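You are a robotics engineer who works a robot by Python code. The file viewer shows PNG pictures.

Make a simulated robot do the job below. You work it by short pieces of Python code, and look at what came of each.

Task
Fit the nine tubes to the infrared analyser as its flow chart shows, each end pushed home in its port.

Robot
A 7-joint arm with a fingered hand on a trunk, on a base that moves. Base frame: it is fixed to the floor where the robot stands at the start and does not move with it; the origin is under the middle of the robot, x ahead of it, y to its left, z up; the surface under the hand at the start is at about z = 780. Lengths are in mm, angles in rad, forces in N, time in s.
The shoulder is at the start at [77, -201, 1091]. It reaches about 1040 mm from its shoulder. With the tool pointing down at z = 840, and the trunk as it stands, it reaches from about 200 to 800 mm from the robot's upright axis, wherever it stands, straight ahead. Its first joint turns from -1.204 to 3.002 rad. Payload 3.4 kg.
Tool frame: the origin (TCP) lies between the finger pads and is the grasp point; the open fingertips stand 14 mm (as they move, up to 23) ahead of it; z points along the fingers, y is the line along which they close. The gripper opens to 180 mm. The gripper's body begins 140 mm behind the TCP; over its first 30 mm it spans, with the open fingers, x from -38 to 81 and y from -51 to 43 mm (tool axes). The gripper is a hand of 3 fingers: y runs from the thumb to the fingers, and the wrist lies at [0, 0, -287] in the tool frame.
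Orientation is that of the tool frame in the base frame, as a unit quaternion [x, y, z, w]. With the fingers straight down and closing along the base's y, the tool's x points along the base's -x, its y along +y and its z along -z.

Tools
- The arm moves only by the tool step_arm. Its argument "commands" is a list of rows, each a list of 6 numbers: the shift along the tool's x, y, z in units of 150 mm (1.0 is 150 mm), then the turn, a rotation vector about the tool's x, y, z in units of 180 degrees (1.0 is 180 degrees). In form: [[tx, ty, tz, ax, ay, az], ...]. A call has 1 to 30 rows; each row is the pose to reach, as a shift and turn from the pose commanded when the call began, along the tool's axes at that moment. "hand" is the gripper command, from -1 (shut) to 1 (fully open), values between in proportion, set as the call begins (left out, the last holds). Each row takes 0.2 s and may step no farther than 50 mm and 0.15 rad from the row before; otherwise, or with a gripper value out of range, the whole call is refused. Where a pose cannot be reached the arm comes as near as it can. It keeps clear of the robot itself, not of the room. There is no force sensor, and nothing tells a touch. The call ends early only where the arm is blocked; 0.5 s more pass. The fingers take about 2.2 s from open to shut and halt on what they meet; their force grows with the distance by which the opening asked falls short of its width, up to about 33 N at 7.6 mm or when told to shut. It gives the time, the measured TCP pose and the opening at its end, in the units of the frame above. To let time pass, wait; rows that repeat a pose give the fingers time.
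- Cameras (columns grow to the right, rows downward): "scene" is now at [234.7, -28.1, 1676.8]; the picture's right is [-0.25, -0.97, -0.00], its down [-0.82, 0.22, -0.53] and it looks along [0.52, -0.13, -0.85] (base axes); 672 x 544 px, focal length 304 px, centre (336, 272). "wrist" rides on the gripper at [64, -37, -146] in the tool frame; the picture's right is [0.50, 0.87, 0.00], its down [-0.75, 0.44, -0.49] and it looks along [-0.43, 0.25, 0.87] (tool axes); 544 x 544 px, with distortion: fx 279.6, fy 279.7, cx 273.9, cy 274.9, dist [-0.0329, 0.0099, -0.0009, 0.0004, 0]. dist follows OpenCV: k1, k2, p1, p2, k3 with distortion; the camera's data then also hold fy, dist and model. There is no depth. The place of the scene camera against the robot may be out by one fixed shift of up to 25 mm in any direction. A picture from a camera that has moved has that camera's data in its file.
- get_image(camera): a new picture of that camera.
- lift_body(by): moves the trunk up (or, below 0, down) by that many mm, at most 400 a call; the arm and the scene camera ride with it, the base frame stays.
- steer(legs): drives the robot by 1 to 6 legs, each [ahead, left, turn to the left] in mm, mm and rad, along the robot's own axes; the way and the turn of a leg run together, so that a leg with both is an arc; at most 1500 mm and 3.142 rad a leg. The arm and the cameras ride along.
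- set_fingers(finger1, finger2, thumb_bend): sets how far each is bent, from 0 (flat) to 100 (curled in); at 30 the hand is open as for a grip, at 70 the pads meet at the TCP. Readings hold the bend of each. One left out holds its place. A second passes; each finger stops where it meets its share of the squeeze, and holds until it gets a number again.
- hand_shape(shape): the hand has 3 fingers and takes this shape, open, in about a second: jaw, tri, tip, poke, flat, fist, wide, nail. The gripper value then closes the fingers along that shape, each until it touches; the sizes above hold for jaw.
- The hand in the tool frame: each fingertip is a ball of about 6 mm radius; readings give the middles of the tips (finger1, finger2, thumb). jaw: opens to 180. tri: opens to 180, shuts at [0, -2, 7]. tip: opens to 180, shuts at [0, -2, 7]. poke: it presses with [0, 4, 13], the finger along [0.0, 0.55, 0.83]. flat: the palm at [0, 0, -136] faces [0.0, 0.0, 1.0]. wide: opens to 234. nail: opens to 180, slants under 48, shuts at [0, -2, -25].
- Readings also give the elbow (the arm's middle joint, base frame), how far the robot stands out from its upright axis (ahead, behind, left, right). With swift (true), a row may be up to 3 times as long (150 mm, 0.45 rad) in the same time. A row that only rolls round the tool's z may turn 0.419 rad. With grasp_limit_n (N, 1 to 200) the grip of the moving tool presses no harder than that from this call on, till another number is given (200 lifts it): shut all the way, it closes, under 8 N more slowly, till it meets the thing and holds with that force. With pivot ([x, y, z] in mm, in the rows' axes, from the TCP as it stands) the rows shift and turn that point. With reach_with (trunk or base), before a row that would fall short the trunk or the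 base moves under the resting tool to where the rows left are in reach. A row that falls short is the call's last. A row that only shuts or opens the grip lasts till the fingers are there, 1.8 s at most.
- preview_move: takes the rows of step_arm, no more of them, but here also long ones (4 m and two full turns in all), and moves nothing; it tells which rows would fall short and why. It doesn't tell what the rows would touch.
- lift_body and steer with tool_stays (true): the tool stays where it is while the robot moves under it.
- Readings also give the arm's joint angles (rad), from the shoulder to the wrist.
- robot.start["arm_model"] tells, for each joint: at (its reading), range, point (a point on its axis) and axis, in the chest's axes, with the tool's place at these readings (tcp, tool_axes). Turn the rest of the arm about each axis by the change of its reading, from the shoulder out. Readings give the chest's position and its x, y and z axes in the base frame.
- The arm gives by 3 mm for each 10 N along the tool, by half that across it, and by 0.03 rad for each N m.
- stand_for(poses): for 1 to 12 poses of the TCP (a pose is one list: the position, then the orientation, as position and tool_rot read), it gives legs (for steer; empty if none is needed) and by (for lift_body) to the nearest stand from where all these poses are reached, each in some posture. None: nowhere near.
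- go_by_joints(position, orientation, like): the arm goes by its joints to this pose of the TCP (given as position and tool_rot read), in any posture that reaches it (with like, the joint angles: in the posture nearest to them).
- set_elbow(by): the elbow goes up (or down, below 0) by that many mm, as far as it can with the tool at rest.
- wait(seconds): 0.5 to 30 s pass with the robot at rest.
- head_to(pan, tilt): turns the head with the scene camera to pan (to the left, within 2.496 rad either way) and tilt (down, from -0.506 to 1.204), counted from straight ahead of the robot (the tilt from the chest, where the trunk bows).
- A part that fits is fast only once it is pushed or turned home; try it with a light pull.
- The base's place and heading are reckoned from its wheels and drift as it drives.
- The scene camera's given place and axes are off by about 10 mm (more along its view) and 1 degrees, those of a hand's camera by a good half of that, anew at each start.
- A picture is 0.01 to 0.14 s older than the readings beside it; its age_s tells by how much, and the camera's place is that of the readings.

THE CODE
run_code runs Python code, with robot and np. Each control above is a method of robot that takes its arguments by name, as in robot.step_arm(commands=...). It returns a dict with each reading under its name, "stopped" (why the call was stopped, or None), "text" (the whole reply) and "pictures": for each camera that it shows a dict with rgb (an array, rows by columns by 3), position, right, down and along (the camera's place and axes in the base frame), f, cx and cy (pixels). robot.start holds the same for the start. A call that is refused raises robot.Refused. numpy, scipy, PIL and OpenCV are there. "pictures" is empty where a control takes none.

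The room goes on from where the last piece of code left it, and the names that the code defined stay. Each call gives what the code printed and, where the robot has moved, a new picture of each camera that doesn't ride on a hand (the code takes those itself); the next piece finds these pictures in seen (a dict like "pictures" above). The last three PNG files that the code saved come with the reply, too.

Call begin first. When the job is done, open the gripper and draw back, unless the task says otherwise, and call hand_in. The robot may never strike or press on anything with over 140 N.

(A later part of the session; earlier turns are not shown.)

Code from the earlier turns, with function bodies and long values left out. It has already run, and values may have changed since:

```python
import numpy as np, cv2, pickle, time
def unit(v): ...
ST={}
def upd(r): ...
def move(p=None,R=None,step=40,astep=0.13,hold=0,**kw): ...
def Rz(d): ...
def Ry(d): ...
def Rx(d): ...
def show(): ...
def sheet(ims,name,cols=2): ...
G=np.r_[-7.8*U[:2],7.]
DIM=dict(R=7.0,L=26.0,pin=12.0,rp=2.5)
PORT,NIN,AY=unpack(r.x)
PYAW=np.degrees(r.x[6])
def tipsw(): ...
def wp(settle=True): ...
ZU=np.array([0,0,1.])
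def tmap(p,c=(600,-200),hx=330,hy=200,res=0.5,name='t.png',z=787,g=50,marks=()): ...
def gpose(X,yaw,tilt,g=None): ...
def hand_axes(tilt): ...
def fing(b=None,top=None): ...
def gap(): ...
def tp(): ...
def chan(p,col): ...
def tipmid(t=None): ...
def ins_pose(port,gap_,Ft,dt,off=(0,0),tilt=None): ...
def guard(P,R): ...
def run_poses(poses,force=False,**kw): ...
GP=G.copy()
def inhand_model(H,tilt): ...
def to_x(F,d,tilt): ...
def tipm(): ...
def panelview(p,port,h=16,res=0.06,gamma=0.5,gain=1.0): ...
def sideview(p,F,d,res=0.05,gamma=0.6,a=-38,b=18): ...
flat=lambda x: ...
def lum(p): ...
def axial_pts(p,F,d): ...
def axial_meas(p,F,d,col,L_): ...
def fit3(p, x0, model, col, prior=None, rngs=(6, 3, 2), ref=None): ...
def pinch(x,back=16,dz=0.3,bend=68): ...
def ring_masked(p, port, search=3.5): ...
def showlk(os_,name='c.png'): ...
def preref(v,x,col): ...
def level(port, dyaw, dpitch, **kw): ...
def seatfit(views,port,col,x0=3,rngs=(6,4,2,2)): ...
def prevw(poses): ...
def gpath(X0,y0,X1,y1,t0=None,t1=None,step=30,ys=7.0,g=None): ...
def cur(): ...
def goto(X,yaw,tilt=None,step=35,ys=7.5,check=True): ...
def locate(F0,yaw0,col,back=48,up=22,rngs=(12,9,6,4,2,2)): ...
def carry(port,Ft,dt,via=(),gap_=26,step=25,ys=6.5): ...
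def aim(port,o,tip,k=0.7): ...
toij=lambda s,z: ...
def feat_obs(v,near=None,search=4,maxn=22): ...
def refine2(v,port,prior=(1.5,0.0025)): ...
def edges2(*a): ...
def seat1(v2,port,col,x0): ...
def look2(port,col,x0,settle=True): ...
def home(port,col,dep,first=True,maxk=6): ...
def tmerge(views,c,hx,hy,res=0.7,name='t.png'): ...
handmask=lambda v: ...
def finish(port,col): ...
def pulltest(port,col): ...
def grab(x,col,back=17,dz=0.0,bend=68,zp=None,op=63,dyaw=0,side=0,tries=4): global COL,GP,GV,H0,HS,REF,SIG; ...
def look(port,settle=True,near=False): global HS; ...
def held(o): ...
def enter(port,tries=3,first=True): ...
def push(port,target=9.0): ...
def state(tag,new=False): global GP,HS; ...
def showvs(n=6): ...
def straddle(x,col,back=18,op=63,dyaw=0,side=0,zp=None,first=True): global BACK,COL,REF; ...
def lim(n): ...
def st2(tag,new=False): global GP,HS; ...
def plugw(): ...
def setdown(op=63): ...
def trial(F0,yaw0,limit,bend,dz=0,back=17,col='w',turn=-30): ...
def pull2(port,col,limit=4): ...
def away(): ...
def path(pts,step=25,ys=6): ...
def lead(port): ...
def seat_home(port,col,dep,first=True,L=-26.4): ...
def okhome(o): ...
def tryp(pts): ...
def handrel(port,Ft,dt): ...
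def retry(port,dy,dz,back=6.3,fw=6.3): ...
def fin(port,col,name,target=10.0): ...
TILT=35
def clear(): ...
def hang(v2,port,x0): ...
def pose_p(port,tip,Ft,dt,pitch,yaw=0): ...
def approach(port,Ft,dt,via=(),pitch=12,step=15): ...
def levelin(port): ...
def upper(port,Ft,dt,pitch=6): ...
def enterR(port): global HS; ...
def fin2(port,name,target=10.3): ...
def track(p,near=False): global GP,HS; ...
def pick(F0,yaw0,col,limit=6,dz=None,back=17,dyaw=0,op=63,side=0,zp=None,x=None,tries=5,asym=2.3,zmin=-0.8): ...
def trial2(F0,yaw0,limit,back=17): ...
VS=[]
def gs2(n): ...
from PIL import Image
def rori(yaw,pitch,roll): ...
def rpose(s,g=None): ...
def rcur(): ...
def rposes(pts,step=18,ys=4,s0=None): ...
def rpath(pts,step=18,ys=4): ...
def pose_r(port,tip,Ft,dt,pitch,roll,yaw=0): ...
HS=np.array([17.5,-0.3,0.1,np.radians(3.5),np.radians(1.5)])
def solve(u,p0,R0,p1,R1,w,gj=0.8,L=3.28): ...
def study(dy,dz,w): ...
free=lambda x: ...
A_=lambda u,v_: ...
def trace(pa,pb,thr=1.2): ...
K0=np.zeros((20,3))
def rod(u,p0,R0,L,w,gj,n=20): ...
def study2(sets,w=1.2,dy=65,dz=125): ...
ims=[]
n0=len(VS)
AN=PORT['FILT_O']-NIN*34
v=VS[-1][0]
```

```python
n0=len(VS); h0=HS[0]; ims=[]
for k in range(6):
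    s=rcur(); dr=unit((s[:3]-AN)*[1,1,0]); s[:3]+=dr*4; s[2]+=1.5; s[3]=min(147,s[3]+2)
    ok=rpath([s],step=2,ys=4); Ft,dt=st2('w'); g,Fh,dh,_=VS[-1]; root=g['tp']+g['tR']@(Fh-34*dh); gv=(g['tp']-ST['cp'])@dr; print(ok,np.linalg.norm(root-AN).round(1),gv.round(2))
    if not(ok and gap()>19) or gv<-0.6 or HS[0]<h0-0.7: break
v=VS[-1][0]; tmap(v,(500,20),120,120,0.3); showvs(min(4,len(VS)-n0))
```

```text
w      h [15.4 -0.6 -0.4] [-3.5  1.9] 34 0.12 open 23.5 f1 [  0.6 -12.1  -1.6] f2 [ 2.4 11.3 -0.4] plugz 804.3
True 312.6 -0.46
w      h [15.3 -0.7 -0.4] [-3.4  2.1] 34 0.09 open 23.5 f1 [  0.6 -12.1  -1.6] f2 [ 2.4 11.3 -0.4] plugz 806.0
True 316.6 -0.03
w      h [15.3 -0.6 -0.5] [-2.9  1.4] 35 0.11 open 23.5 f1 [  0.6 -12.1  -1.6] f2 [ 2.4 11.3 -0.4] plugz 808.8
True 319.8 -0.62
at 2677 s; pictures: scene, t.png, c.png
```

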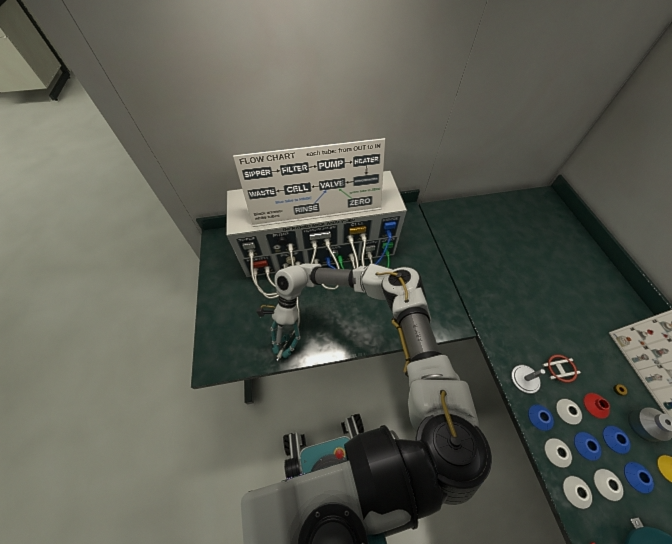

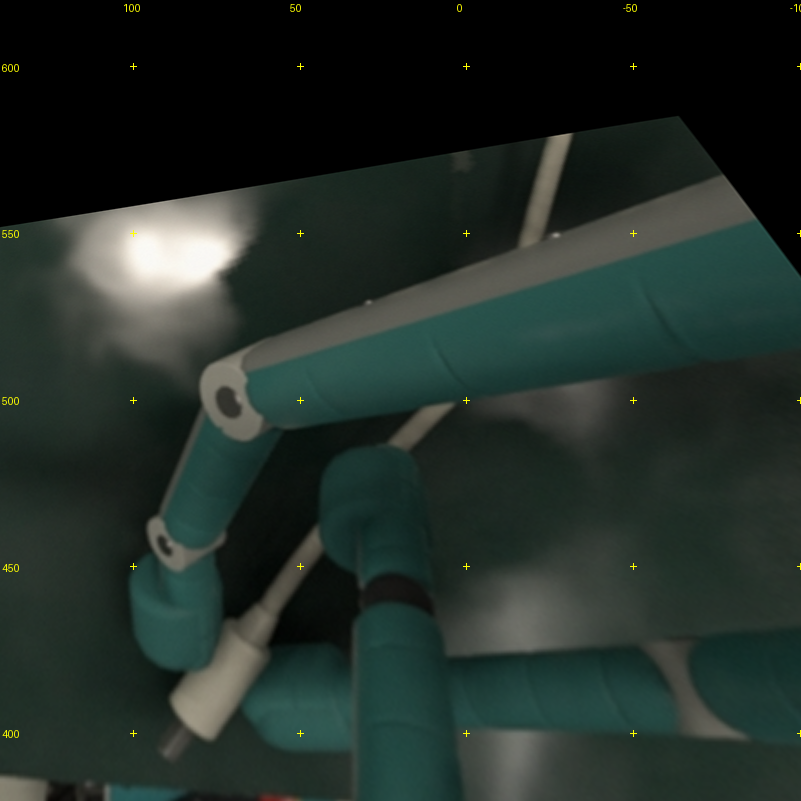

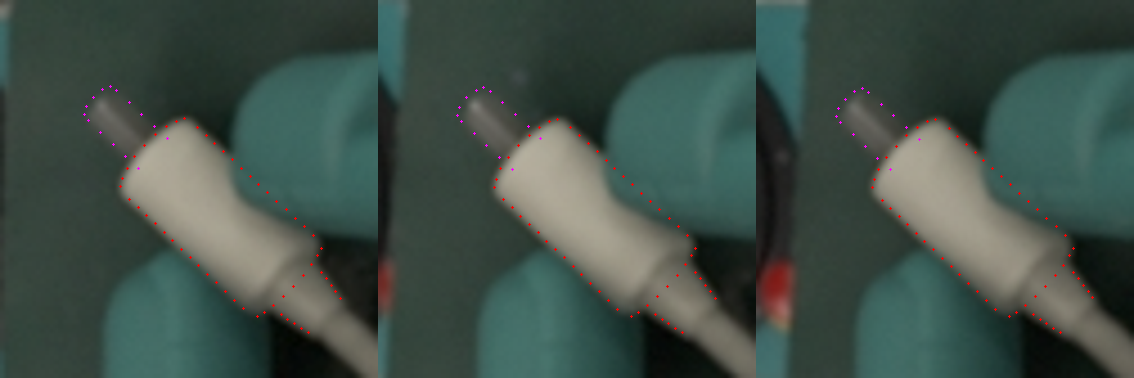

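```python
n0=len(VS); h0=HS[0]; ims=[]
for k in range(4):
    s=rcur(); dr=unit((s[:3]-AN)*[1,1,0]); s[:3]+=dr*3; s[2]+=1.5
    ok=rpath([s],step=1.5,ys=4); Ft,dt=st2('w'); g,Fh,dh,_=VS[-1]; root=g['tp']+g['tR']@(Fh-34*dh); gv=(g['tp']-ST['cp'])@dr; print(ok,np.linalg.norm(root-AN).round(1),gv.round(2))
    if not(ok and gap()>19) or gv<-1.1 or HS[0]<h0-0.6 or abs(np.degrees(HS[3])+3)>4: break
v=VS[-1][0]; tmap(v,(500,20),120,120,0.3); showvs(min(4,len(VS)-n0))
```

```text
w      h [15.2 -0.8 -0.2] [-3.   1.6] 37 0.17 open 23.5 f1 [  0.6 -12.1  -1.6] f2 [ 2.4 11.3 -0.4] plugz 809.0
True 322.8 -0.42
w      h [15.1 -0.8 -0.3] [-2.1  0.5] 37 0.1 open 23.5 f1 [  0.6 -12.1  -1.6] f2 [ 2.4 11.3 -0.4] plugz 809.9
True 325.7 -0.18
w      h [15.  -0.5 -1.6] [-0.4 -1.2] 34 0.13 open 23.8 f1 [  0.6 -12.1  -1.6] f2 [ 2.1 11.6 -1. ] plugz 810.1
True 328.6 -0.12
w      h [14.3 -0.4 -2.8] [ 1.4 -3.2] 33 0.18 open 23.8 f1 [  0.6 -12.1  -1.6] f2 [ 2.1 11.6 -1. ] plugz 811.3
True 331.1 0.38
at 2685 s; pictures: scene, t.png, c.png
```

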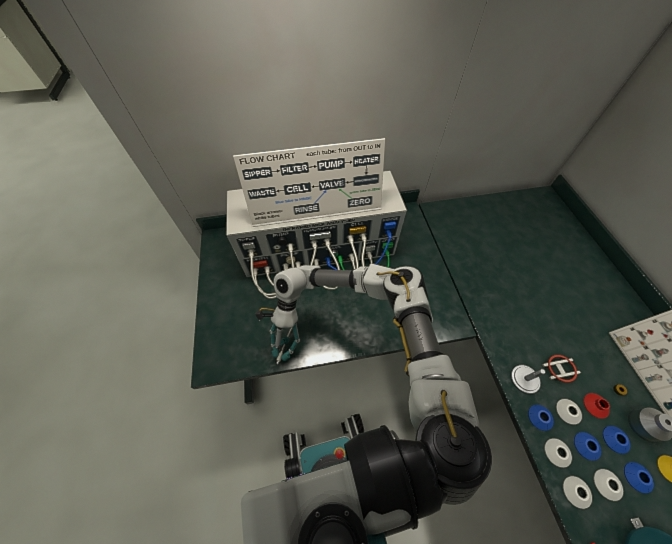

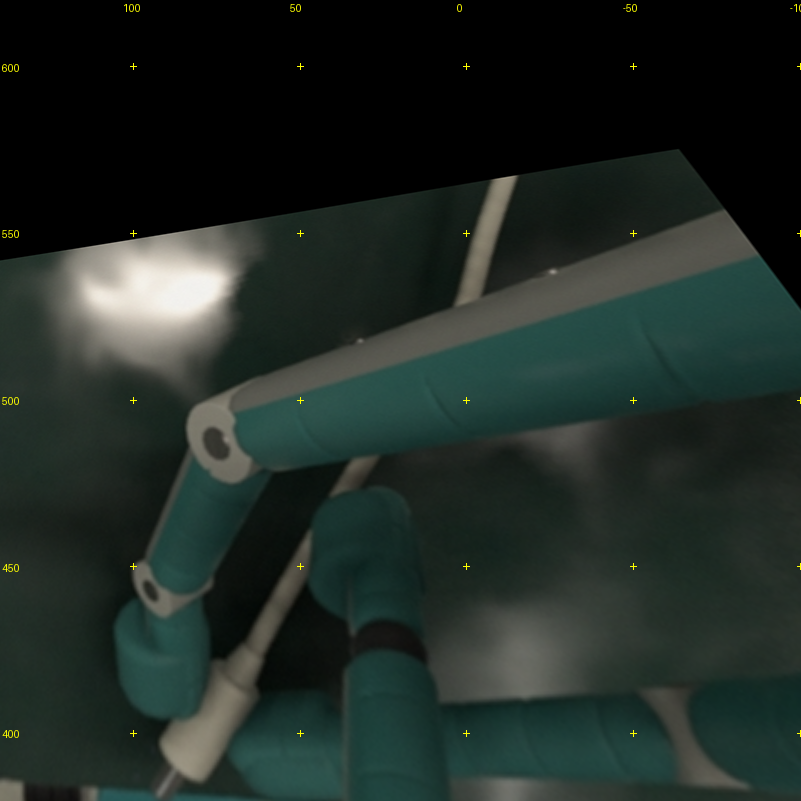

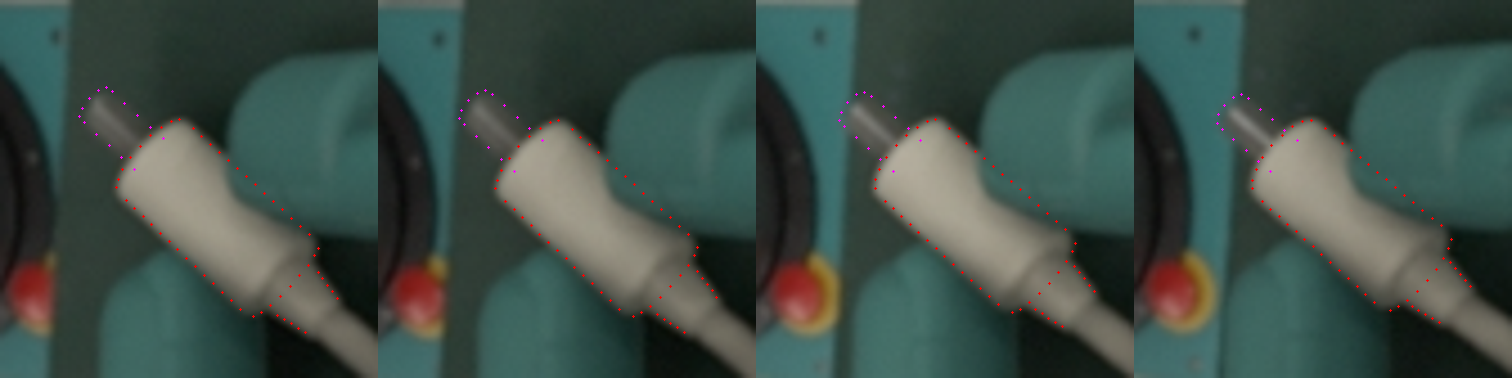

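```python
s=rcur(); dr=unit((s[:3]-AN)*[1,1,0]); s[:3]-=dr*12; s[2]=805
rpath([s,[455,122,800,135,0,0],[458,124,793,133,0,0]],step=8,ys=4); print(gap()); fing(63); move(ST['cp']+ZU*20,step=10)
rpath([[500,70,900,110,-5,0]],step=20,ys=6)
v=wp(); tmap(v,(560,50),170,160,0.4); show()
```

```text
10.663957989414627
p [498.8  73.5 908.7] z [-0.171  0.47  -0.866] w 50.1 bend [63.0, 63.0, 100.0] tips [[20.1, 10.7, 7.2], [-18.6, 11.2, 7.2], [-0.2, 53.2, -38.1]] q [1.447, 0.499, -1.843, 1.443, -1.138, 0.963, -1.185] elbow [372.1, -355.8, 1254.1] t 2694.4
at 2694 s; pictures: scene, t.png
```

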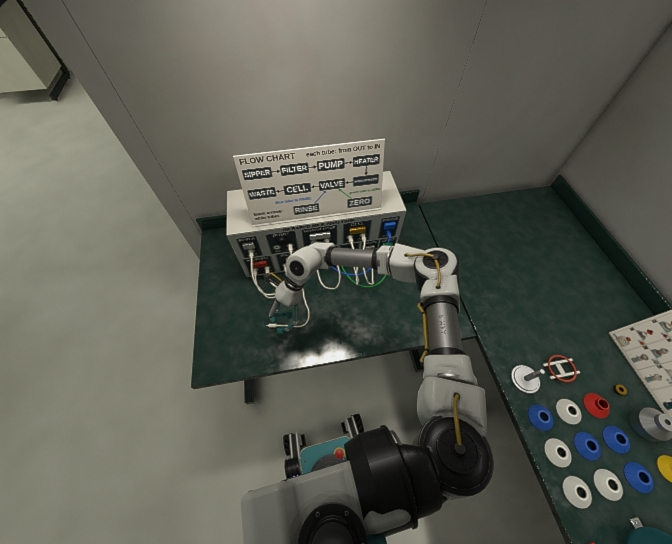

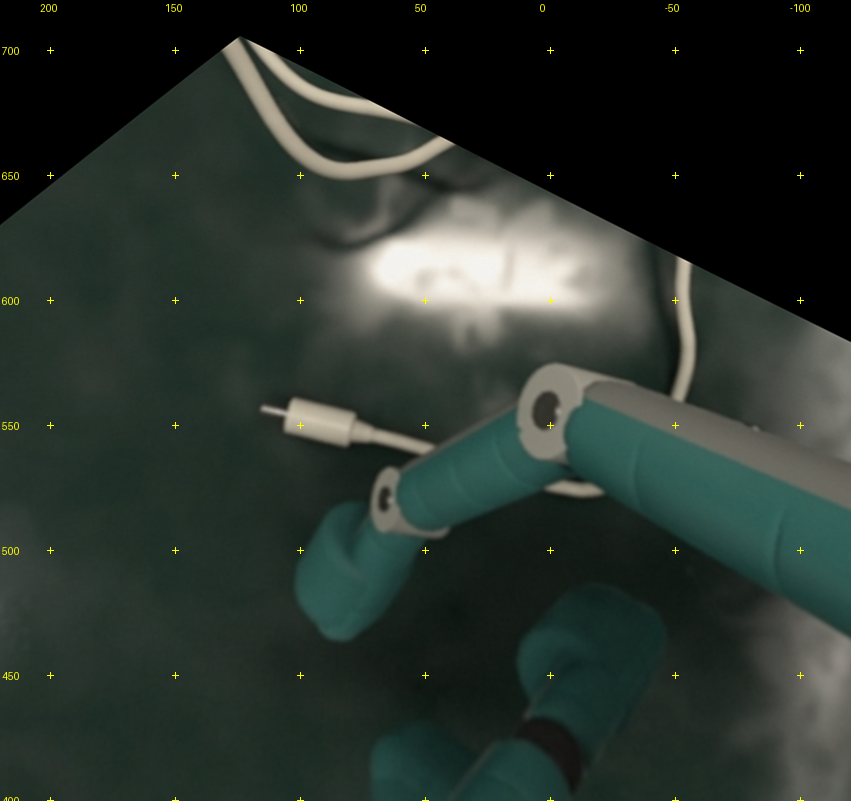

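```python
print(DIM)
Rp=Rz(PYAW)
def loads(way,sets,w=1.2,n=4):
    K0[:]=0; Kf=np.zeros((20,3))
    for i0,i1,ay,az in sets: Kf[i0:i1]+=np.radians([0,ay,az])/((i1-i0)*0.164)
    p0=np.zeros(3); R0=Rz(180+PYAW)
    def end(s):
        R1=Rz(s[3])@Ry(-s[4])@Rx(s[5]); return (np.array(s[:3])-17*R1[:,0]-AN)/100,R1
    K0[:]=Kf; u=np.zeros(6); p,R1,_,_,_=rod(u,p0,R0,3.33,0,0.8); s0=np.r_[AN+p*100+17*R1[:,0],np.degrees(np.arctan2(R1[1,0],R1[0,0])),0,0]
    for j,s1 in enumerate(way):
        s1=np.array(s1,float)
        for a in np.linspace(0,1,n+1)[1:]:
            s=s0+(s1-s0)*a; ww=w*a if j==0 else w; u,c=solve(u,p0,R0,*end(s),ww,L=3.33)
        s0=s1; p,R1,F,M,P=rod(u,p0,R0,3.33,w,0.8); Mh=-(M-np.cross(R1[:,0]*0.17,F))@R1; P=P*100+AN
        print(s1,'p%.2f y%.2f t%.2f'%(-Mh[1],Mh[2],Mh[0]),'F',(-F@R1).round(1),'apex',P[np.argmin(P[:,0])].round(0),'zmin',P[:,2].min().round(),round(c,5))
loads([[590,125,930,42,4,0],[590,125,930,42,20,0],[640,72,960,15,20,5],[685,35,955,0,20,10],[745,14,945,-4,20,15],[745,14,950,-4,10,15],[745,14,955,-4,0,15],[745,14,950,-4,10,35],[745,14,950,-4,10,0],[745,14,950,-4,10,-20],[745,14,950,-4,10,-45]],[(12,15,0,-100)])
```

```text
{'R': 7.0, 'L': 26.0, 'pin': 12.0, 'rp': 3.0, 'r0': 4.5, 'r1': 3.1, 'Ls': 8.0}
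[590. 125. 930.  42.   4.   0.] p0.37 y-2.74 t2.09 F [-3.7 -4.1 -4.9] apex [570.  93. 932.] zmin 830.0 0.0854
[590. 125. 930.  42.  20.   0.] p0.41 y-2.90 t1.77 F [-4.9 -5.  -4.5] apex [565. 102. 925.] zmin 830.0 0.05179
[640.  72. 960.  15.  20.   5.] p-0.69 y-2.27 t2.42 F [-3.3 -2.2 -5.5] apex [592.  68. 975.] zmin 830.0 0.00052
[685.  35. 955.   0.  20.  10.] p2.47 y0.64 t3.79 F [-0.6 -4.6 -9.7] apex [603.  29. 983.] zmin 830.0 0.01135
[745.  14. 945.  -4.  20.  15.] p2.38 y0.63 t3.71 F [-1.2 -5.6 -9.3] apex [ 661.   49. 1004.] zmin 830.0 0.15889
[745.  14. 950.  -4.  10.  15.] p2.28 y0.60 t3.79 F [-0.6 -4.9 -9.4] apex [ 666.   36. 1009.] zmin 830.0 0.09474
[745.  14. 955.  -4.   0.  15.] p2.16 y0.64 t3.85 F [ 0.  -4.3 -9.3] apex [ 672.   24. 1013.] zmin 830.0 0.04636
[745.  14. 950.  -4.  10.  35.] p1.97 y1.58 t3.52 F [-0.3 -8.4 -7.2] apex [ 666.   38. 1010.] zmin 830.0 0.09713
[745.  14. 950.  -4.  10.   0.] p2.17 y-0.21 t3.96 F [-0.8 -1.9 -9.9] apex [ 666.   34. 1009.] zmin 830.0 0.09119
[745.  14. 950.  -4.  10. -20.] p1.36 y-1.20 t4.11 F [-1.4  2.1 -8.9] apex [ 668.   15. 1017.] zmin 830.0 0.08255
[745.  14. 950.  -4.  10. -45.] p-1.49 y-2.03 t2.31 F [-4.4  3.7 -2.4] apex [689.  35. 978.] zmin 830.0 0.0
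at 2694 s; pictures: none, as the robot has not moved
```

```python
def loads(way,sets,w=1.2,n=3,L=3.33):
    K0[:]=0; Kf=np.zeros((20,3))
    for i0,i1,ay,az in sets: Kf[i0:i1]+=np.radians([0,ay,az])/((i1-i0)*0.164)
    p0=np.zeros(3); R0=Rz(180)
    def end(s):
        R1=Rz(s[3])@Ry(-s[4])@Rx(s[5]); return Rp.T@(np.array(s[:3])-17*R1[:,0]-AN)/100,Rp.T@R1
    s0=np.array([745,14,955,PYAW,0,0.]); pB,_=end(s0); u=np.array([0,0,0,0,0,-np.pi/L]); pA=np.array([0,2*L/np.pi,0])
    for a in np.linspace(0,1,7)[1:]: u,c=solve(u,p0,R0,pA+(pB-pA)*a,np.eye(3),w*a,L=L)
    for a in np.linspace(0,1,6)[1:]: K0[:]=Kf*a; u,c=solve(u,p0,R0,pB,np.eye(3),w,L=L)
    for j,s1 in enumerate(way):
        s1=np.array(s1,float)
        for a in np.linspace(0,1,n+1)[1:]: u,c=solve(u,p0,R0,*end(s0+(s1-s0)*a),w,L=L)
        s0=s1; p,R1,F,M,P=rod(u,p0,R0,L,w,0.8); Mh=-(M-np.cross(R1[:,0]*0.17,F))@R1; P=P@Rp.T*100+AN
        print(s1,'p%.2f y%.2f t%.2f'%(-Mh[1],Mh[2],Mh[0]),'F',(-F@R1).round(1),'apex',P[np.argmin(P[:,0])].round(0),'zmin',P[:,2].min().round(),round(c,5))
loads([[745,14,950,-4,10,-40],[745,14,950,-4,10,-20],[745,14,950,-4,10,0],[745,14,950,-4,10,35],[745,14,955,-4,0,15],[745,14,950,-4,10,15],[745,14,945,-4,20,15],[712,18,950,-4,17,-14],[685,35,955,0,20,10],[640,72,960,15,20,5],[640,72,960,15,8,5],[590,125,930,42,20,0],[590,125,930,42,4,0],[570,110,870,60,4,0],[570,110,870,60,15,0]],[(12,15,0,-100)])
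```

```text
[745.  14. 950.  -4.  10. -40.] p0.16 y-1.75 t0.76 F [-1.7  2.3 -0.4] apex [617.  23. 888.] zmin 829.0 0.0
[745.  14. 950.  -4.  10. -20.] p0.59 y-1.51 t0.62 F [-1.8  2.  -1.1] apex [617.  24. 888.] zmin 829.0 0.0
[745.  14. 950.  -4.  10.   0.] p0.91 y-1.17 t0.48 F [-1.8  1.4 -1.6] apex [617.  24. 888.] zmin 828.0 0.0
[745.  14. 950.  -4.  10.  35.] p1.15 y-0.47 t0.23 F [-1.9  0.2 -1.9] apex [618.  34. 901.] zmin 826.0 0.0
[745.  14. 955.  -4.   0.  15.] p1.33 y-0.52 t0.44 F [-1.4  0.5 -2.1] apex [616.  27. 916.] zmin 830.0 0.0
[745.  14. 950.  -4.  10.  15.] p1.06 y-0.88 t0.37 F [-1.8  0.9 -1.8] apex [617.  25. 888.] zmin 827.0 0.0
[745.  14. 945.  -4.  20.  15.] p0.83 y-1.23 t0.28 F [-2.2  1.3 -1.5] apex [621.  21. 860.] zmin 823.0 0.0
[712.  18. 950.  -4.  17. -14.] p0.75 y-1.14 t0.59 F [-1.9  1.6 -1.3] apex [594.  27. 883.] zmin 827.0 0.0
[685.  35. 955.   0.  20.  10.] p1.22 y-0.33 t0.42 F [-1.7  0.4 -2. ] apex [577.  36. 886.] zmin 827.0 0.0
[640.  72. 960.  15.  20.   5.] p1.86 y0.42 t0.43 F [-0.9 -0.4 -2.7] apex [555.  41. 890.] zmin 830.0 0.0
[640.  72. 960.  15.   8.   5.] p2.25 y0.78 t0.47 F [-0.1 -0.6 -3.1] apex [553.  33. 901.] zmin 830.0 0.0
[590. 125. 930.  42.  20.   0.] p1.96 y1.29 t0.23 F [-0.9 -1.7 -2.9] apex [542.  49. 861.] zmin 829.0 0.0
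[590. 125. 930.  42.   4.   0.] p2.40 y1.60 t0.27 F [ 0.1 -1.9 -3.3] apex [541.  40. 878.] zmin 830.0 0.0
[570. 110. 870.  60.   4.   0.] p1.84 y0.45 t0.14 F [-0.2 -0.5 -2.4] apex [528.  14. 825.] zmin 812.0 0.0
[570. 110. 870.  60.  15.   0.] p1.61 y0.42 t0.09 F [-0.7 -0.6 -2.2] apex [531.  20. 812.] zmin 801.0 0.0
at 2694 s; pictures: none, as the robot has not moved
```

```python
WAY=[[555,110,855,68,10,-6],[595,105,925,40,19,-12],[645,65,955,12,22,-8],[690,30,955,0,22,4],[725,16,948,-4,20,14]]
rpath([[550,95,850,80,0,0]],step=25,ys=6)
for s in WAY:
    ok=rpath([s],step=25,ys=5); print(ok,np.round(ST['r']['joint angles'],2),np.round(ST['r']['elbow']))
    if not ok: break
v=wp(); v2,n=refine2(v,'PUMP_I'); print(n,v2['tp']-v['tp'],v2['fitmed'],v['tp']-ST['cp'])
Image.fromarray(v['rgb']).resize((1088,1088),Image.LANCZOS).save('w.png')
```

```text
True [ 1.44  0.51 -1.98  1.64 -2.01  0.34  0.2 ] [ 369. -365. 1246.]
True [ 1.13  0.5  -1.49  1.94 -2.84  1.07  0.92] [ 345. -360. 1158.]
True [ 1.31  0.34 -1.61  1.84 -2.86  1.43  1.39] [ 385. -296. 1205.]
True [ 1.27  0.42 -1.53  1.77 -2.85  1.31  1.51] [ 372. -329. 1198.]
True [ 1.24  0.49 -1.47  1.68 -2.8   1.1   1.54] [ 360. -352. 1189.]
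23 [-0.315  0.099 -0.222] 0.08705323988219504 [-0.236  0.274 -0.347]
at 2705 s; pictures: scene, w.png
```

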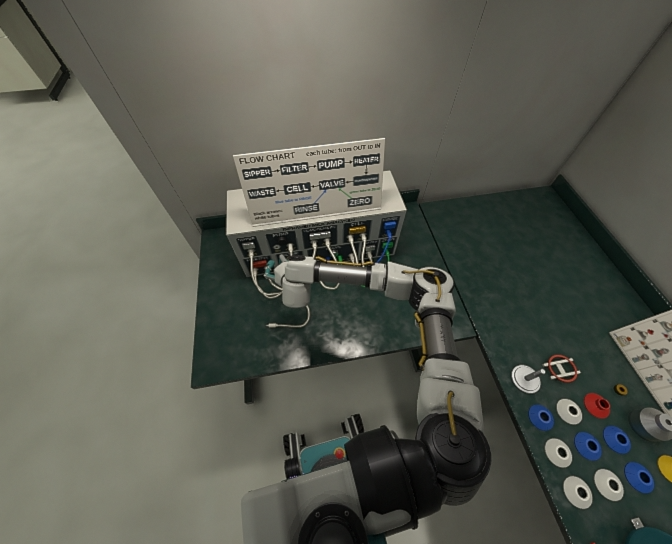

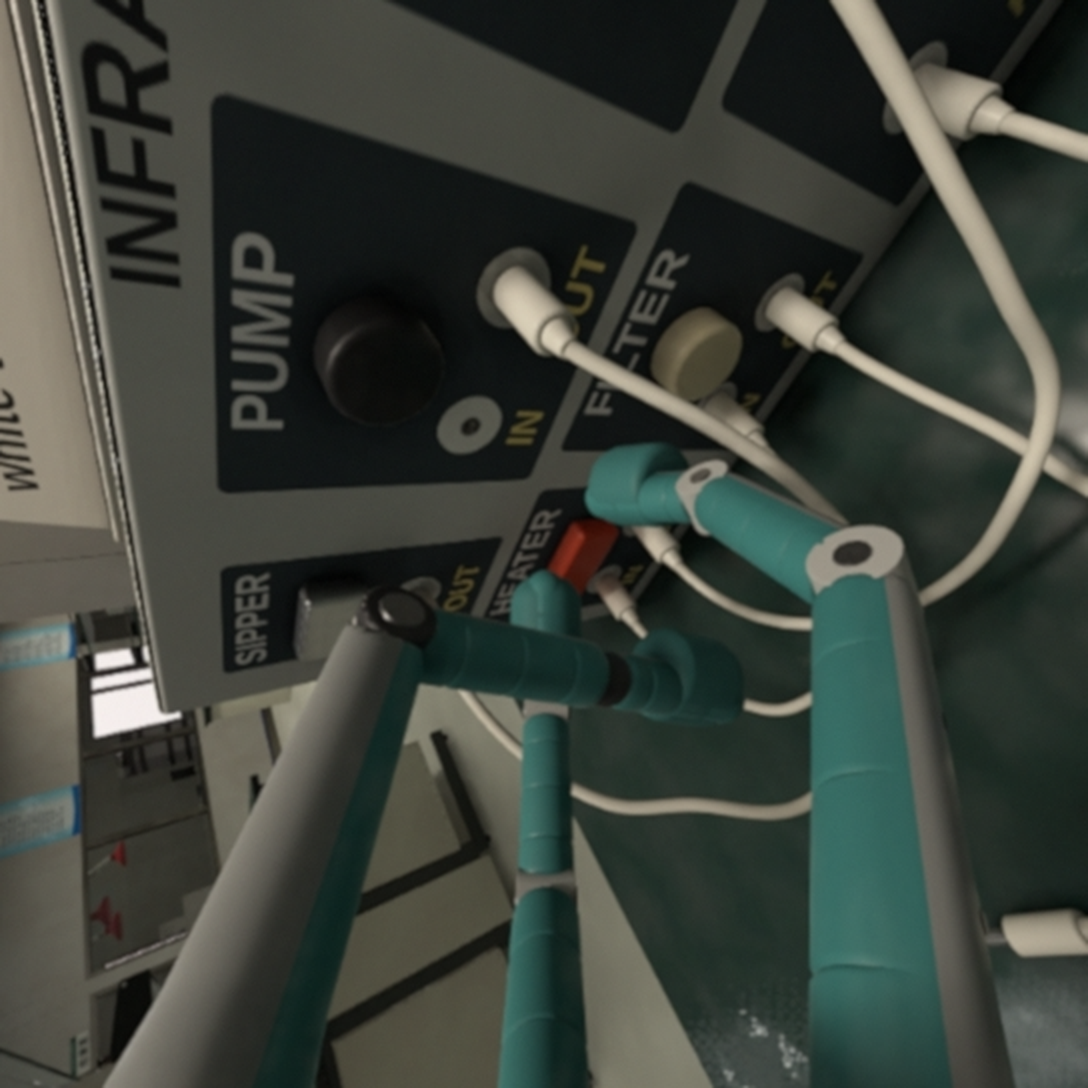

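```python
ok=rpath([[680,35,965,2,12,4],[620,80,955,22,2,0],[560,100,900,55,-6,0],[548,70,860,78,-3,0]],step=25,ys=6); print(ok,np.round(ST['r']['joint angles'],2))
F0,yw=[553,104,789],80
for tr in range(4):
    Ft,dt=pick(F0,yw,'w',limit=12,dz=0.1,back=17.5,op=63,asym=1.8,zmin=-0.15,tries=5)
    tt=(np.array(ST['r']['fingertips'])-G)@hand_axes(TILT)
    if tt[0,2]>tt[1,2]-1.0 and abs(tt[0,0]-tt[1,0])<1.8 and gap()<22.3: break
    Fw,yw=plugw(); F0=[Fw[0],Fw[1],789]; print('again'); fing(63); move(ST['cp']+ZU*20,step=15)
move(ST['cp']+ZU*12,step=5); Ft,dt=st2('up'); showvs(2); show()
```

```text
True [ 1.22  0.56 -1.58  1.5  -1.59  0.84 -0.52]
loc [554.5 103.2] 76.5 51 0.13 [[28, 9, 4, 10]]
 pre: z 788.7 lat -0.6 back 18.2 n 45 0.14
shut   h [16.9 -0.7 -0.8] [2.8 1.7] 35 0.11 open 21.9 f1 [ 4.1 -3.6  3.7] f2 [ 2.5 17.7 -1.3] plugz 789.1
poor grip [70.0, 64.0, 100.0]
loc [551.8 105.6] -282.9 51 0.2 [[28, 9, 4, 10]]
 pre: z 788.0 lat 0.3 back 17.7 n 47 0.09
shut   h [17.3 -0.2 -0.5] [-1.5  0.8] 34 0.13 open 22.4 f1 [  2.6 -17.1  -1.7] f2 [3.4 5.  2.1] plugz 789.7
poor grip [65.0, 70.0, 100.0]
PREVIEW would fall short: row 7, 8, 9, 10 (row 7: joint 4 at its end (1 is at the shoulder); short by 1.0 mm and 1.71 rad; another posture of the arm reaches the last pose; with reach_with the robot looks for a place from which the rows are in reach)
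Traceback (most recent call last):
  File "code268", line 4, in <module>
    Ft,dt=pick(F0,yw,'w',limit=12,dz=0.1,back=17.5,op=63,asym=1.8,zmin=-0.15,tries=5)
          ~~~~^^^^^^^^^^^^^^^^^^^^^^^^^^^^^^^^^^^^^^^^^^^^^^^^^^^^^^^^^^^^^^^^^^^^^^^
  File "code185", line 5, in pick
    x,v,info=locate(F0[:2],yaw0,col); assert info['n']>=40 and info['med']<0.4,'not located'
             ~~~~~~^^^^^^^^^^^^^^^^^
Exception: move
at 2730 s; pictures: scene
```

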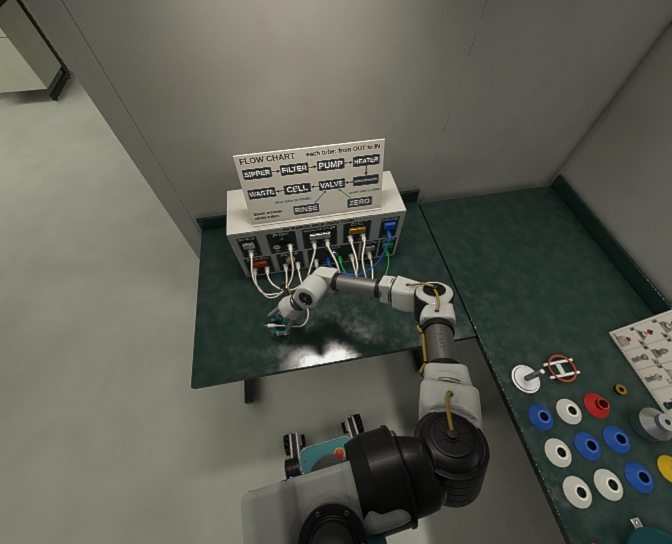

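```python
_loc0=locate
def locate(F0,yaw0,col,**kw):
    yaw0=(yaw0+150)%360-150; x,v,info=_loc0(F0,yaw0,col,**kw); x=np.array(x,float); y0=np.radians(yaw0); x[2]=y0+(x[2]-y0+np.pi)%(2*np.pi)-np.pi; return x,v,info
F0,yw=[553,104,789],77
for tr in range(4):
    Ft,dt=pick(F0,yw,'w',limit=12,dz=0.4,back=17.5,op=63,asym=1.8,zmin=-0.15,tries=5)
    tt=(np.array(ST['r']['fingertips'])-G)@hand_axes(TILT)
    if tt[0,2]>tt[1,2]-1.0 and abs(tt[0,0]-tt[1,0])<1.8 and gap()<22.3: break
    Fw,yw=plugw(); F0=[Fw[0],Fw[1],789]; print('again'); fing(63); move(ST['cp']+ZU*20,step=15)
move(ST['cp']+ZU*12,step=5); Ft,dt=st2('up'); showvs(2); show()
```

```text
loc [555.4 107. ] 76.6 51 0.05 [[28, 9, 4, 10]]
 pre: z 787.9 lat -1.0 back 19.4 n 46 0.19
shut   h [17.6 -0.3 -0.3] [-2.3 -1. ] 34 0.11 open 22.5 f1 [  1.9 -12.4  -1.6] f2 [ 2.1 10.1 -0.5] plugz 787.8
poor grip [67.0, 68.0, 100.0]
loc [555.7 109. ] 74.8 51 0.15 [[28, 9, 4, 10]]
 pre: z 789.0 lat -1.3 back 18.0 n 45 0.15
shut   h [16.3 -0.2 -0.6] [ 0.3 -1.2] 33 0.09 open 21.3 f1 [  2.2 -12.4  -0.7] f2 [ 2.5  8.9 -0.7] plugz 788.9
poor grip [66.0, 68.0, 100.0]
loc [556.9 110.7] 74.7 51 0.14 [[28, 9, 4, 10]]
 pre: z 788.1 lat -1.4 back 17.8 n 42 0.18
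shut   h [17.8 -0.6 -1. ] [2.1 1.3] 34 0.12 open 22.8 f1 [ 3.8 -9.8  0.6] f2 [ 1.4 12.8 -1.3] plugz 787.2
poor grip [68.0, 67.0, 100.0]
loc [557.8 111.6] 74.8 51 0.09 [[28, 9, 4, 10]]
 pre: z 788.9 lat -0.2 back 18.3 n 45 0.12
shut   h [17.7 -0.3 -0.8] [ 0.9 -0.6] 33 0.13 open 22.7 f1 [  2.7 -11.3   0.1] f2 [ 1.5 11.4 -0.2] plugz 788.2
poor grip [67.0, 67.0, 100.0]
loc [559.1 113.4] 74.9 51 0.13 [[28, 9, 4, 10]]
 pre: z 787.7 lat -1.4 back 19.3 n 42 0.17
shut   h [17.8 -0.4 -1.3] [ 0.4 -0.5] 33 0.17 open 22.6 f1 [  1.6 -10.9  -0.1] f2 [ 0.5 11.7 -0.5] plugz 786.9
poor grip [67.0, 67.0, 100.0]
Traceback (most recent call last):
  File "code269", line 6, in <module>
    Ft,dt=pick(F0,yw,'w',limit=12,dz=0.4,back=17.5,op=63,asym=1.8,zmin=-0.15,tries=5)
          ~~~~^^^^^^^^^^^^^^^^^^^^^^^^^^^^^^^^^^^^^^^^^^^^^^^^^^^^^^^^^^^^^^^^^^^^^^^
  File "code185", line 12, in pick
    raise Exception('no grip')
Exception: no grip
at 2778 s; pictures: scene
```

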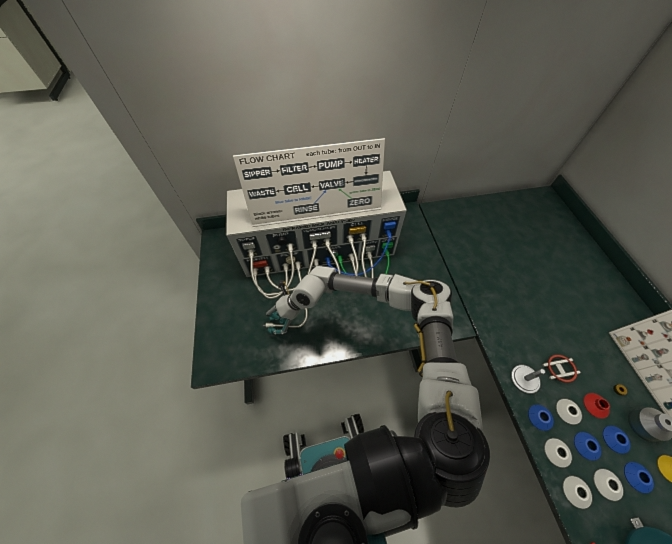

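```python
def pick2(F0,yaw0,tilt,dz,limit,back=17.5):
    global HS,GP
    x,v,info=locate(F0[:2],yaw0,'w'); assert info['n']>=40
    X,yaw,xf=straddle(x,'w',back=back,op=63)
    move(*gpose(X+[0,0,1.5],yaw,tilt),astep=0.06); move(*gpose(X+[0,0,dz],yaw,tilt),grasp_limit_n=limit)
    z0=tipsw()[:2,2].round(1); gv=ST['r']['position'][2]-ST['cp'][2]
    fing(70); GP=tipm(); HS=np.array([back+0.5,0,0,0,np.radians(TILT-tilt)]); r=st2('shut'); print('   tips z',z0,'->',tipsw()[:2,2].round(1),'give',round(gv,1),ST['r']['bend'])
    return r,xf
def even():
    tt=(np.array(ST['r']['fingertips'])-G)@hand_axes(TILT); return max(ST['r']['bend'][:2])<69.5 and abs(tt[0,1]+tt[1,1])/2<2.2 and 19.5<gap()<25
def loadtest(tilt):
    X0,y0,_=cur(); X1=X0+[0,0,22]
    path([list(X1)+[y0,tilt]],step=6); st2('up')
    path([list(X1+[0,0,25])+[y0,tilt-22]],ys=5,step=8); st2('pitch')
    upd(robot.wait(seconds=4)); st2('wait')
    path([list(X1)+[y0,tilt]],ys=5,step=8); st2('back'); Fw,yw=plugw()
    move(*gpose([X0[0],X0[1],790.5],y0,tilt),step=6); fing(63); move(ST['cp']+ZU*20,step=15); path([list(cur()[0])+[y0,TILT]]); return [Fw[0],Fw[1],789],yw
F0,yw=[560,115,789],75; n0=len(VS)
for tr in range(3):
    r,xf=pick2(F0,yw,25,-1.2,12)
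    if even(): F0,yw=loadtest(25); break
    F0=np.r_[xf[:2],789]; fing(63); move(ST['cp']+ZU*20,step=15); path([list(cur()[0])+[cur()[1],TILT]])
showvs(min(8,len(VS)-n0))
```

```text
loc [558.4 113.4] 74.4 51 0.13 [[28, 9, 4, 10]]
 pre: z 788.5 lat -0.1 back 18.7 n 43 0.14
shut   h [17.6 -0.5  0.2] [0.9 8.6] 40 0.09 open 25.8 f1 [ -0.  -13.1  -0.9] f2 [ 0.5 12.7 -1. ] plugz 789.3
   tips z [788.  787.8] -> [789.8 789.7] give 0.5 [66.0, 66.0, 100.0]
loc [558.  114.5] 75.1 51 0.19 [[28, 9, 4, 10]]
 pre: z 788.1 lat -1.0 back 17.9 n 43 0.14
shut   h [18.4 -0.6 -0.9] [0.7 8.6] 40 0.11 open 25.0 f1 [  0.2 -11.9  -0.7] f2 [-0.1 13.1 -0.9] plugz 786.3
   tips z [788.9 788.9] -> [787.3 787.3] give 1.4 [66.0, 66.0, 100.0]
loc [557.9 113.7] 75.7 51 0.17 [[28, 9, 4, 10]]
 pre: z 788.5 lat -1.3 back 19.6 n 45 0.18
shut   h [17.9 -0.1  0.3] [0.7 8.3] 41 0.12 open 26.7 f1 [  1.1 -13.5  -1.3] f2 [ 1.6 13.2 -1.7] plugz 788.1
   tips z [788.  788.2] -> [788.4 788. ] give 1.1 [66.0, 66.0, 100.0]
at 2813 s; pictures: scene, c.png
```

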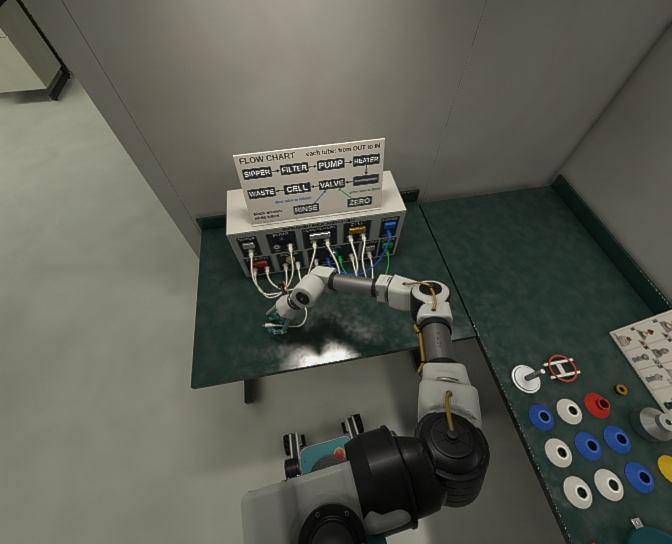

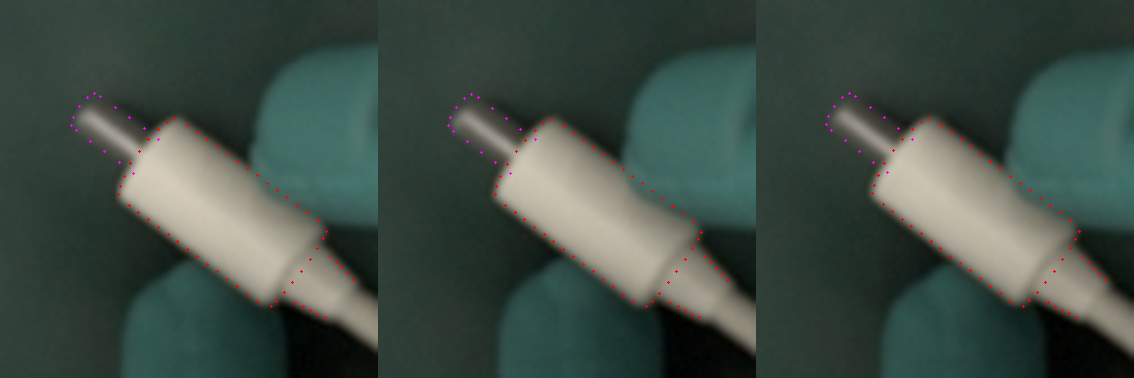

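```python
F0,yw=[558,114,789],75
for tr in range(4):
    Ft,dt=pick(F0,yw,'w',limit=12,dz=0.15,back=17.5,op=63,asym=1.8,zmin=-0.65,tries=5)
    tt=(np.array(ST['r']['fingertips'])-G)@hand_axes(TILT)
    if tt[0,2]>tt[1,2]-1.2 and abs(tt[0,0]-tt[1,0])<1.9 and gap()<22.3: break
    Fw,yw=plugw(); F0=[Fw[0],Fw[1],789]; print('again'); fing(63); move(ST['cp']+ZU*20,step=15)
move(ST['cp']+ZU*12,step=5); Ft,dt=st2('up'); n0=len(VS)-1
for ss in [[[565,100,850,62,6,-2]],[[598,92,915,35,15,-4]]]:
    if not(gap()>19.5 and HS[2]>-1.8 and abs(np.degrees(HS[4]))<5): break
    ok=rpath(ss,step=14,ys=3.5); Ft,dt=st2('w'); print(ok,np.round(ST['r']['joint angles'],2))
showvs(len(VS)-n0)
Image.fromarray(VS[-1][0]['rgb']).resize((1088,1088),Image.LANCZOS).save('w.png')
```

```text
loc [558.2 114.7] 75.5 51 0.09 [[28, 9, 4, 10]]
 pre: z 787.0 lat -1.7 back 18.6 n 44 0.19
shut   h [16.4 -0.2 -0.3] [ 0.6 -0.5] 33 0.11 open 20.3 f1 [  1.7 -11.   -0.8] f2 [ 3.3  9.2 -0.6] plugz 788.0
up     h [17.  -0.5  0.5] [-1.8 -1.4] 33 0.13 open 22.3 f1 [  0.2 -11.8  -2.9] f2 [ 1.7 10.4 -1.2] plugz 799.8
w      h [17.1 -0.4  0.2] [-1.7 -0. ] 30 0.11 open 22.3 f1 [  0.2 -11.8  -2.9] f2 [ 1.7 10.4 -1.2] plugz 848.7
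True [ 1.18  0.56 -1.6   1.6  -1.98  0.64  0.03]
w      h [17.1 -0.3  0.1] [-2.3  3.1] 28 0.14 open 22.3 f1 [  0.2 -11.8  -2.9] f2 [ 1.7 10.4 -1.2] plugz 913.5
True [ 1.07  0.53 -1.37  1.88 -2.68  1.03  0.84]
at 2827 s; pictures: scene, c.png, w.png
```

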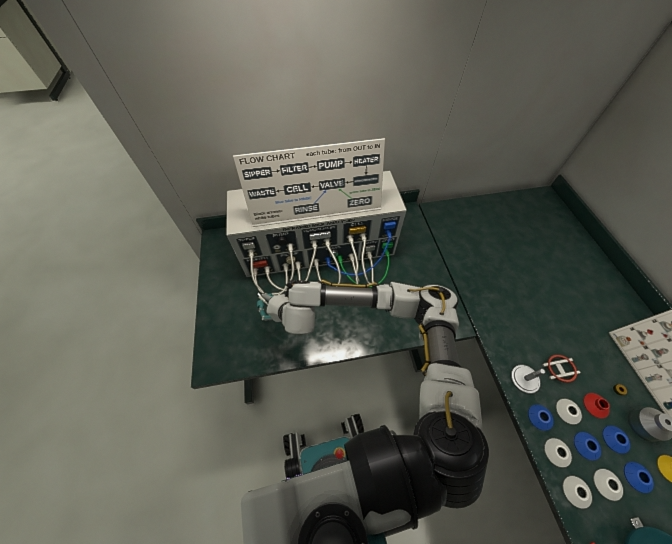

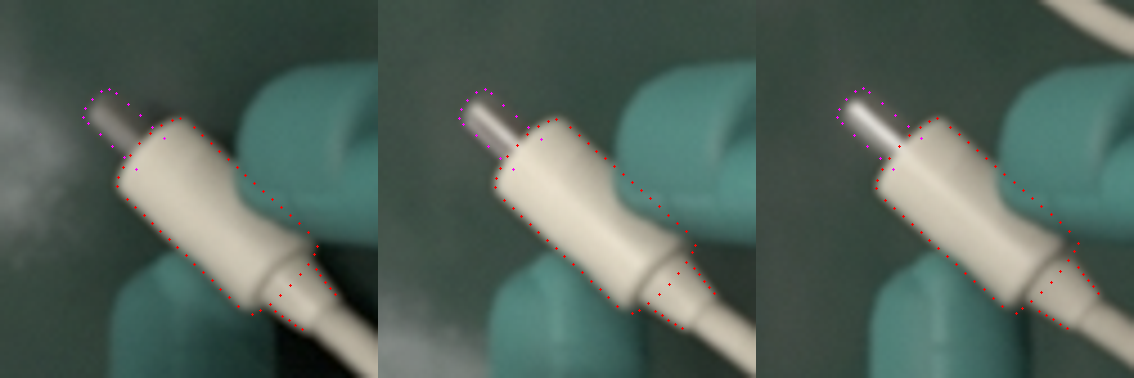

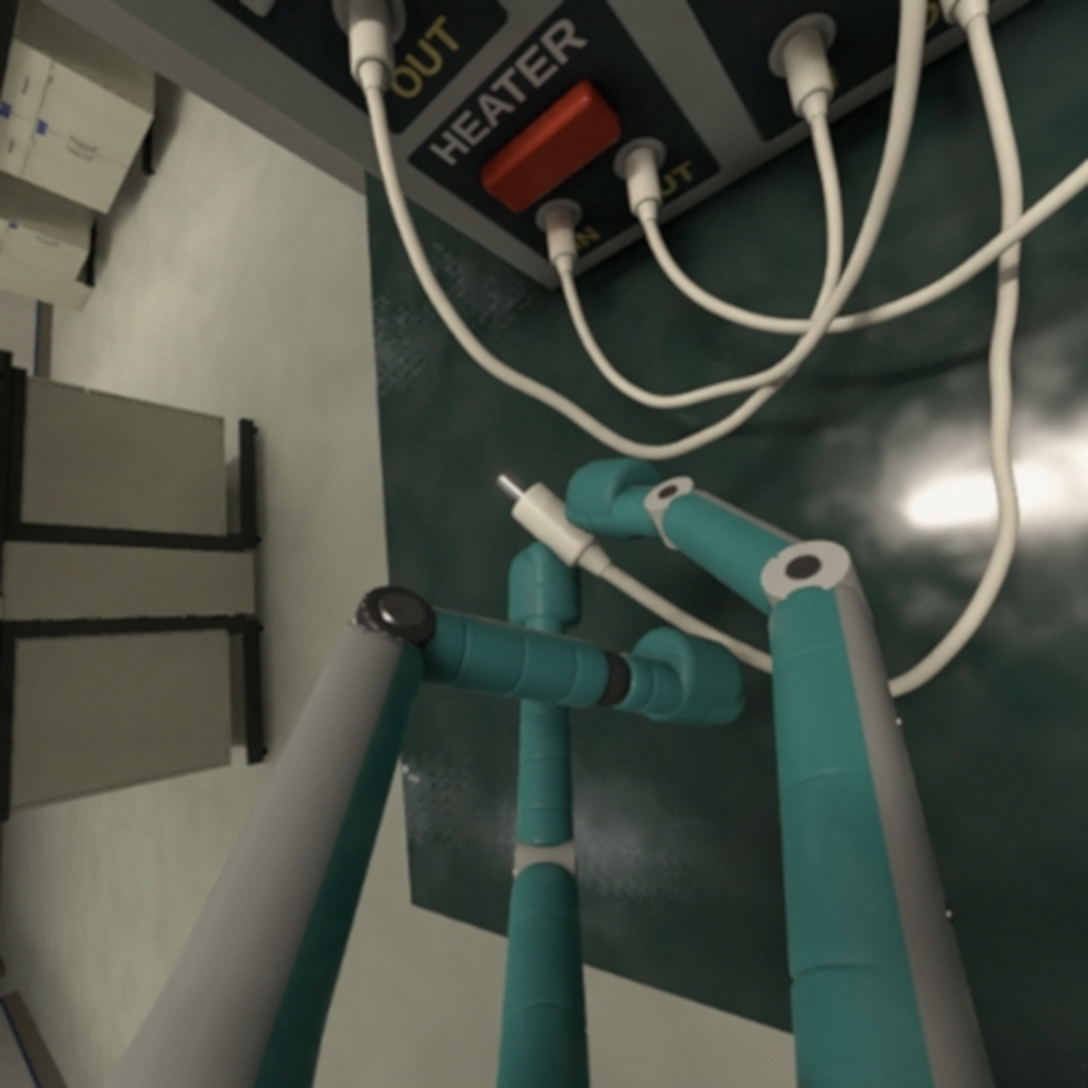

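```python
n0=len(VS)
for ss in [[[645,52,948,10,19,10]],[[690,26,948,-3,18,22]],[[722,16,945,-5,16,26]]]:
    ok=rpath(ss,step=14,ys=3.5); Ft,dt=st2('w'); print(ok,np.round(ST['r']['joint angles'],2))
    if not(ok and gap()>19.5 and HS[2]>-1.6 and abs(np.degrees(HS[4]))<8): break
showvs(len(VS)-n0)
Image.fromarray(VS[-1][0]['rgb']).resize((1088,1088),Image.LANCZOS).save('w.png')
```

```text
w      h [17.4  0.1 -0.5] [-3.3  3.7] 29 0.17 open 22.3 f1 [  0.2 -11.8  -2.9] f2 [ 1.7 10.4 -1.2] plugz 945.6
True [ 0.97  0.53 -1.2   1.9  -2.82  1.15  1.17]
w      h [16.9 -0.   0.2] [-5.2  1.3] 28 0.23 open 22.3 f1 [  0.2 -11.8  -2.9] f2 [ 1.7 10.4 -1.2] plugz 945.6
True [ 0.92  0.55 -1.1   1.8  -2.82  1.05  1.32]
w      h [17.2 -0.  -0.4] [-7.2  0.7] 31 0.15 open 21.5 f1 [ -0.  -10.9  -3.9] f2 [ 1.7 10.4 -1.2] plugz 943.4
True [ 0.94  0.55 -1.09  1.68 -2.73  0.93  1.3 ]
at 2834 s; pictures: scene, c.png, w.png
```

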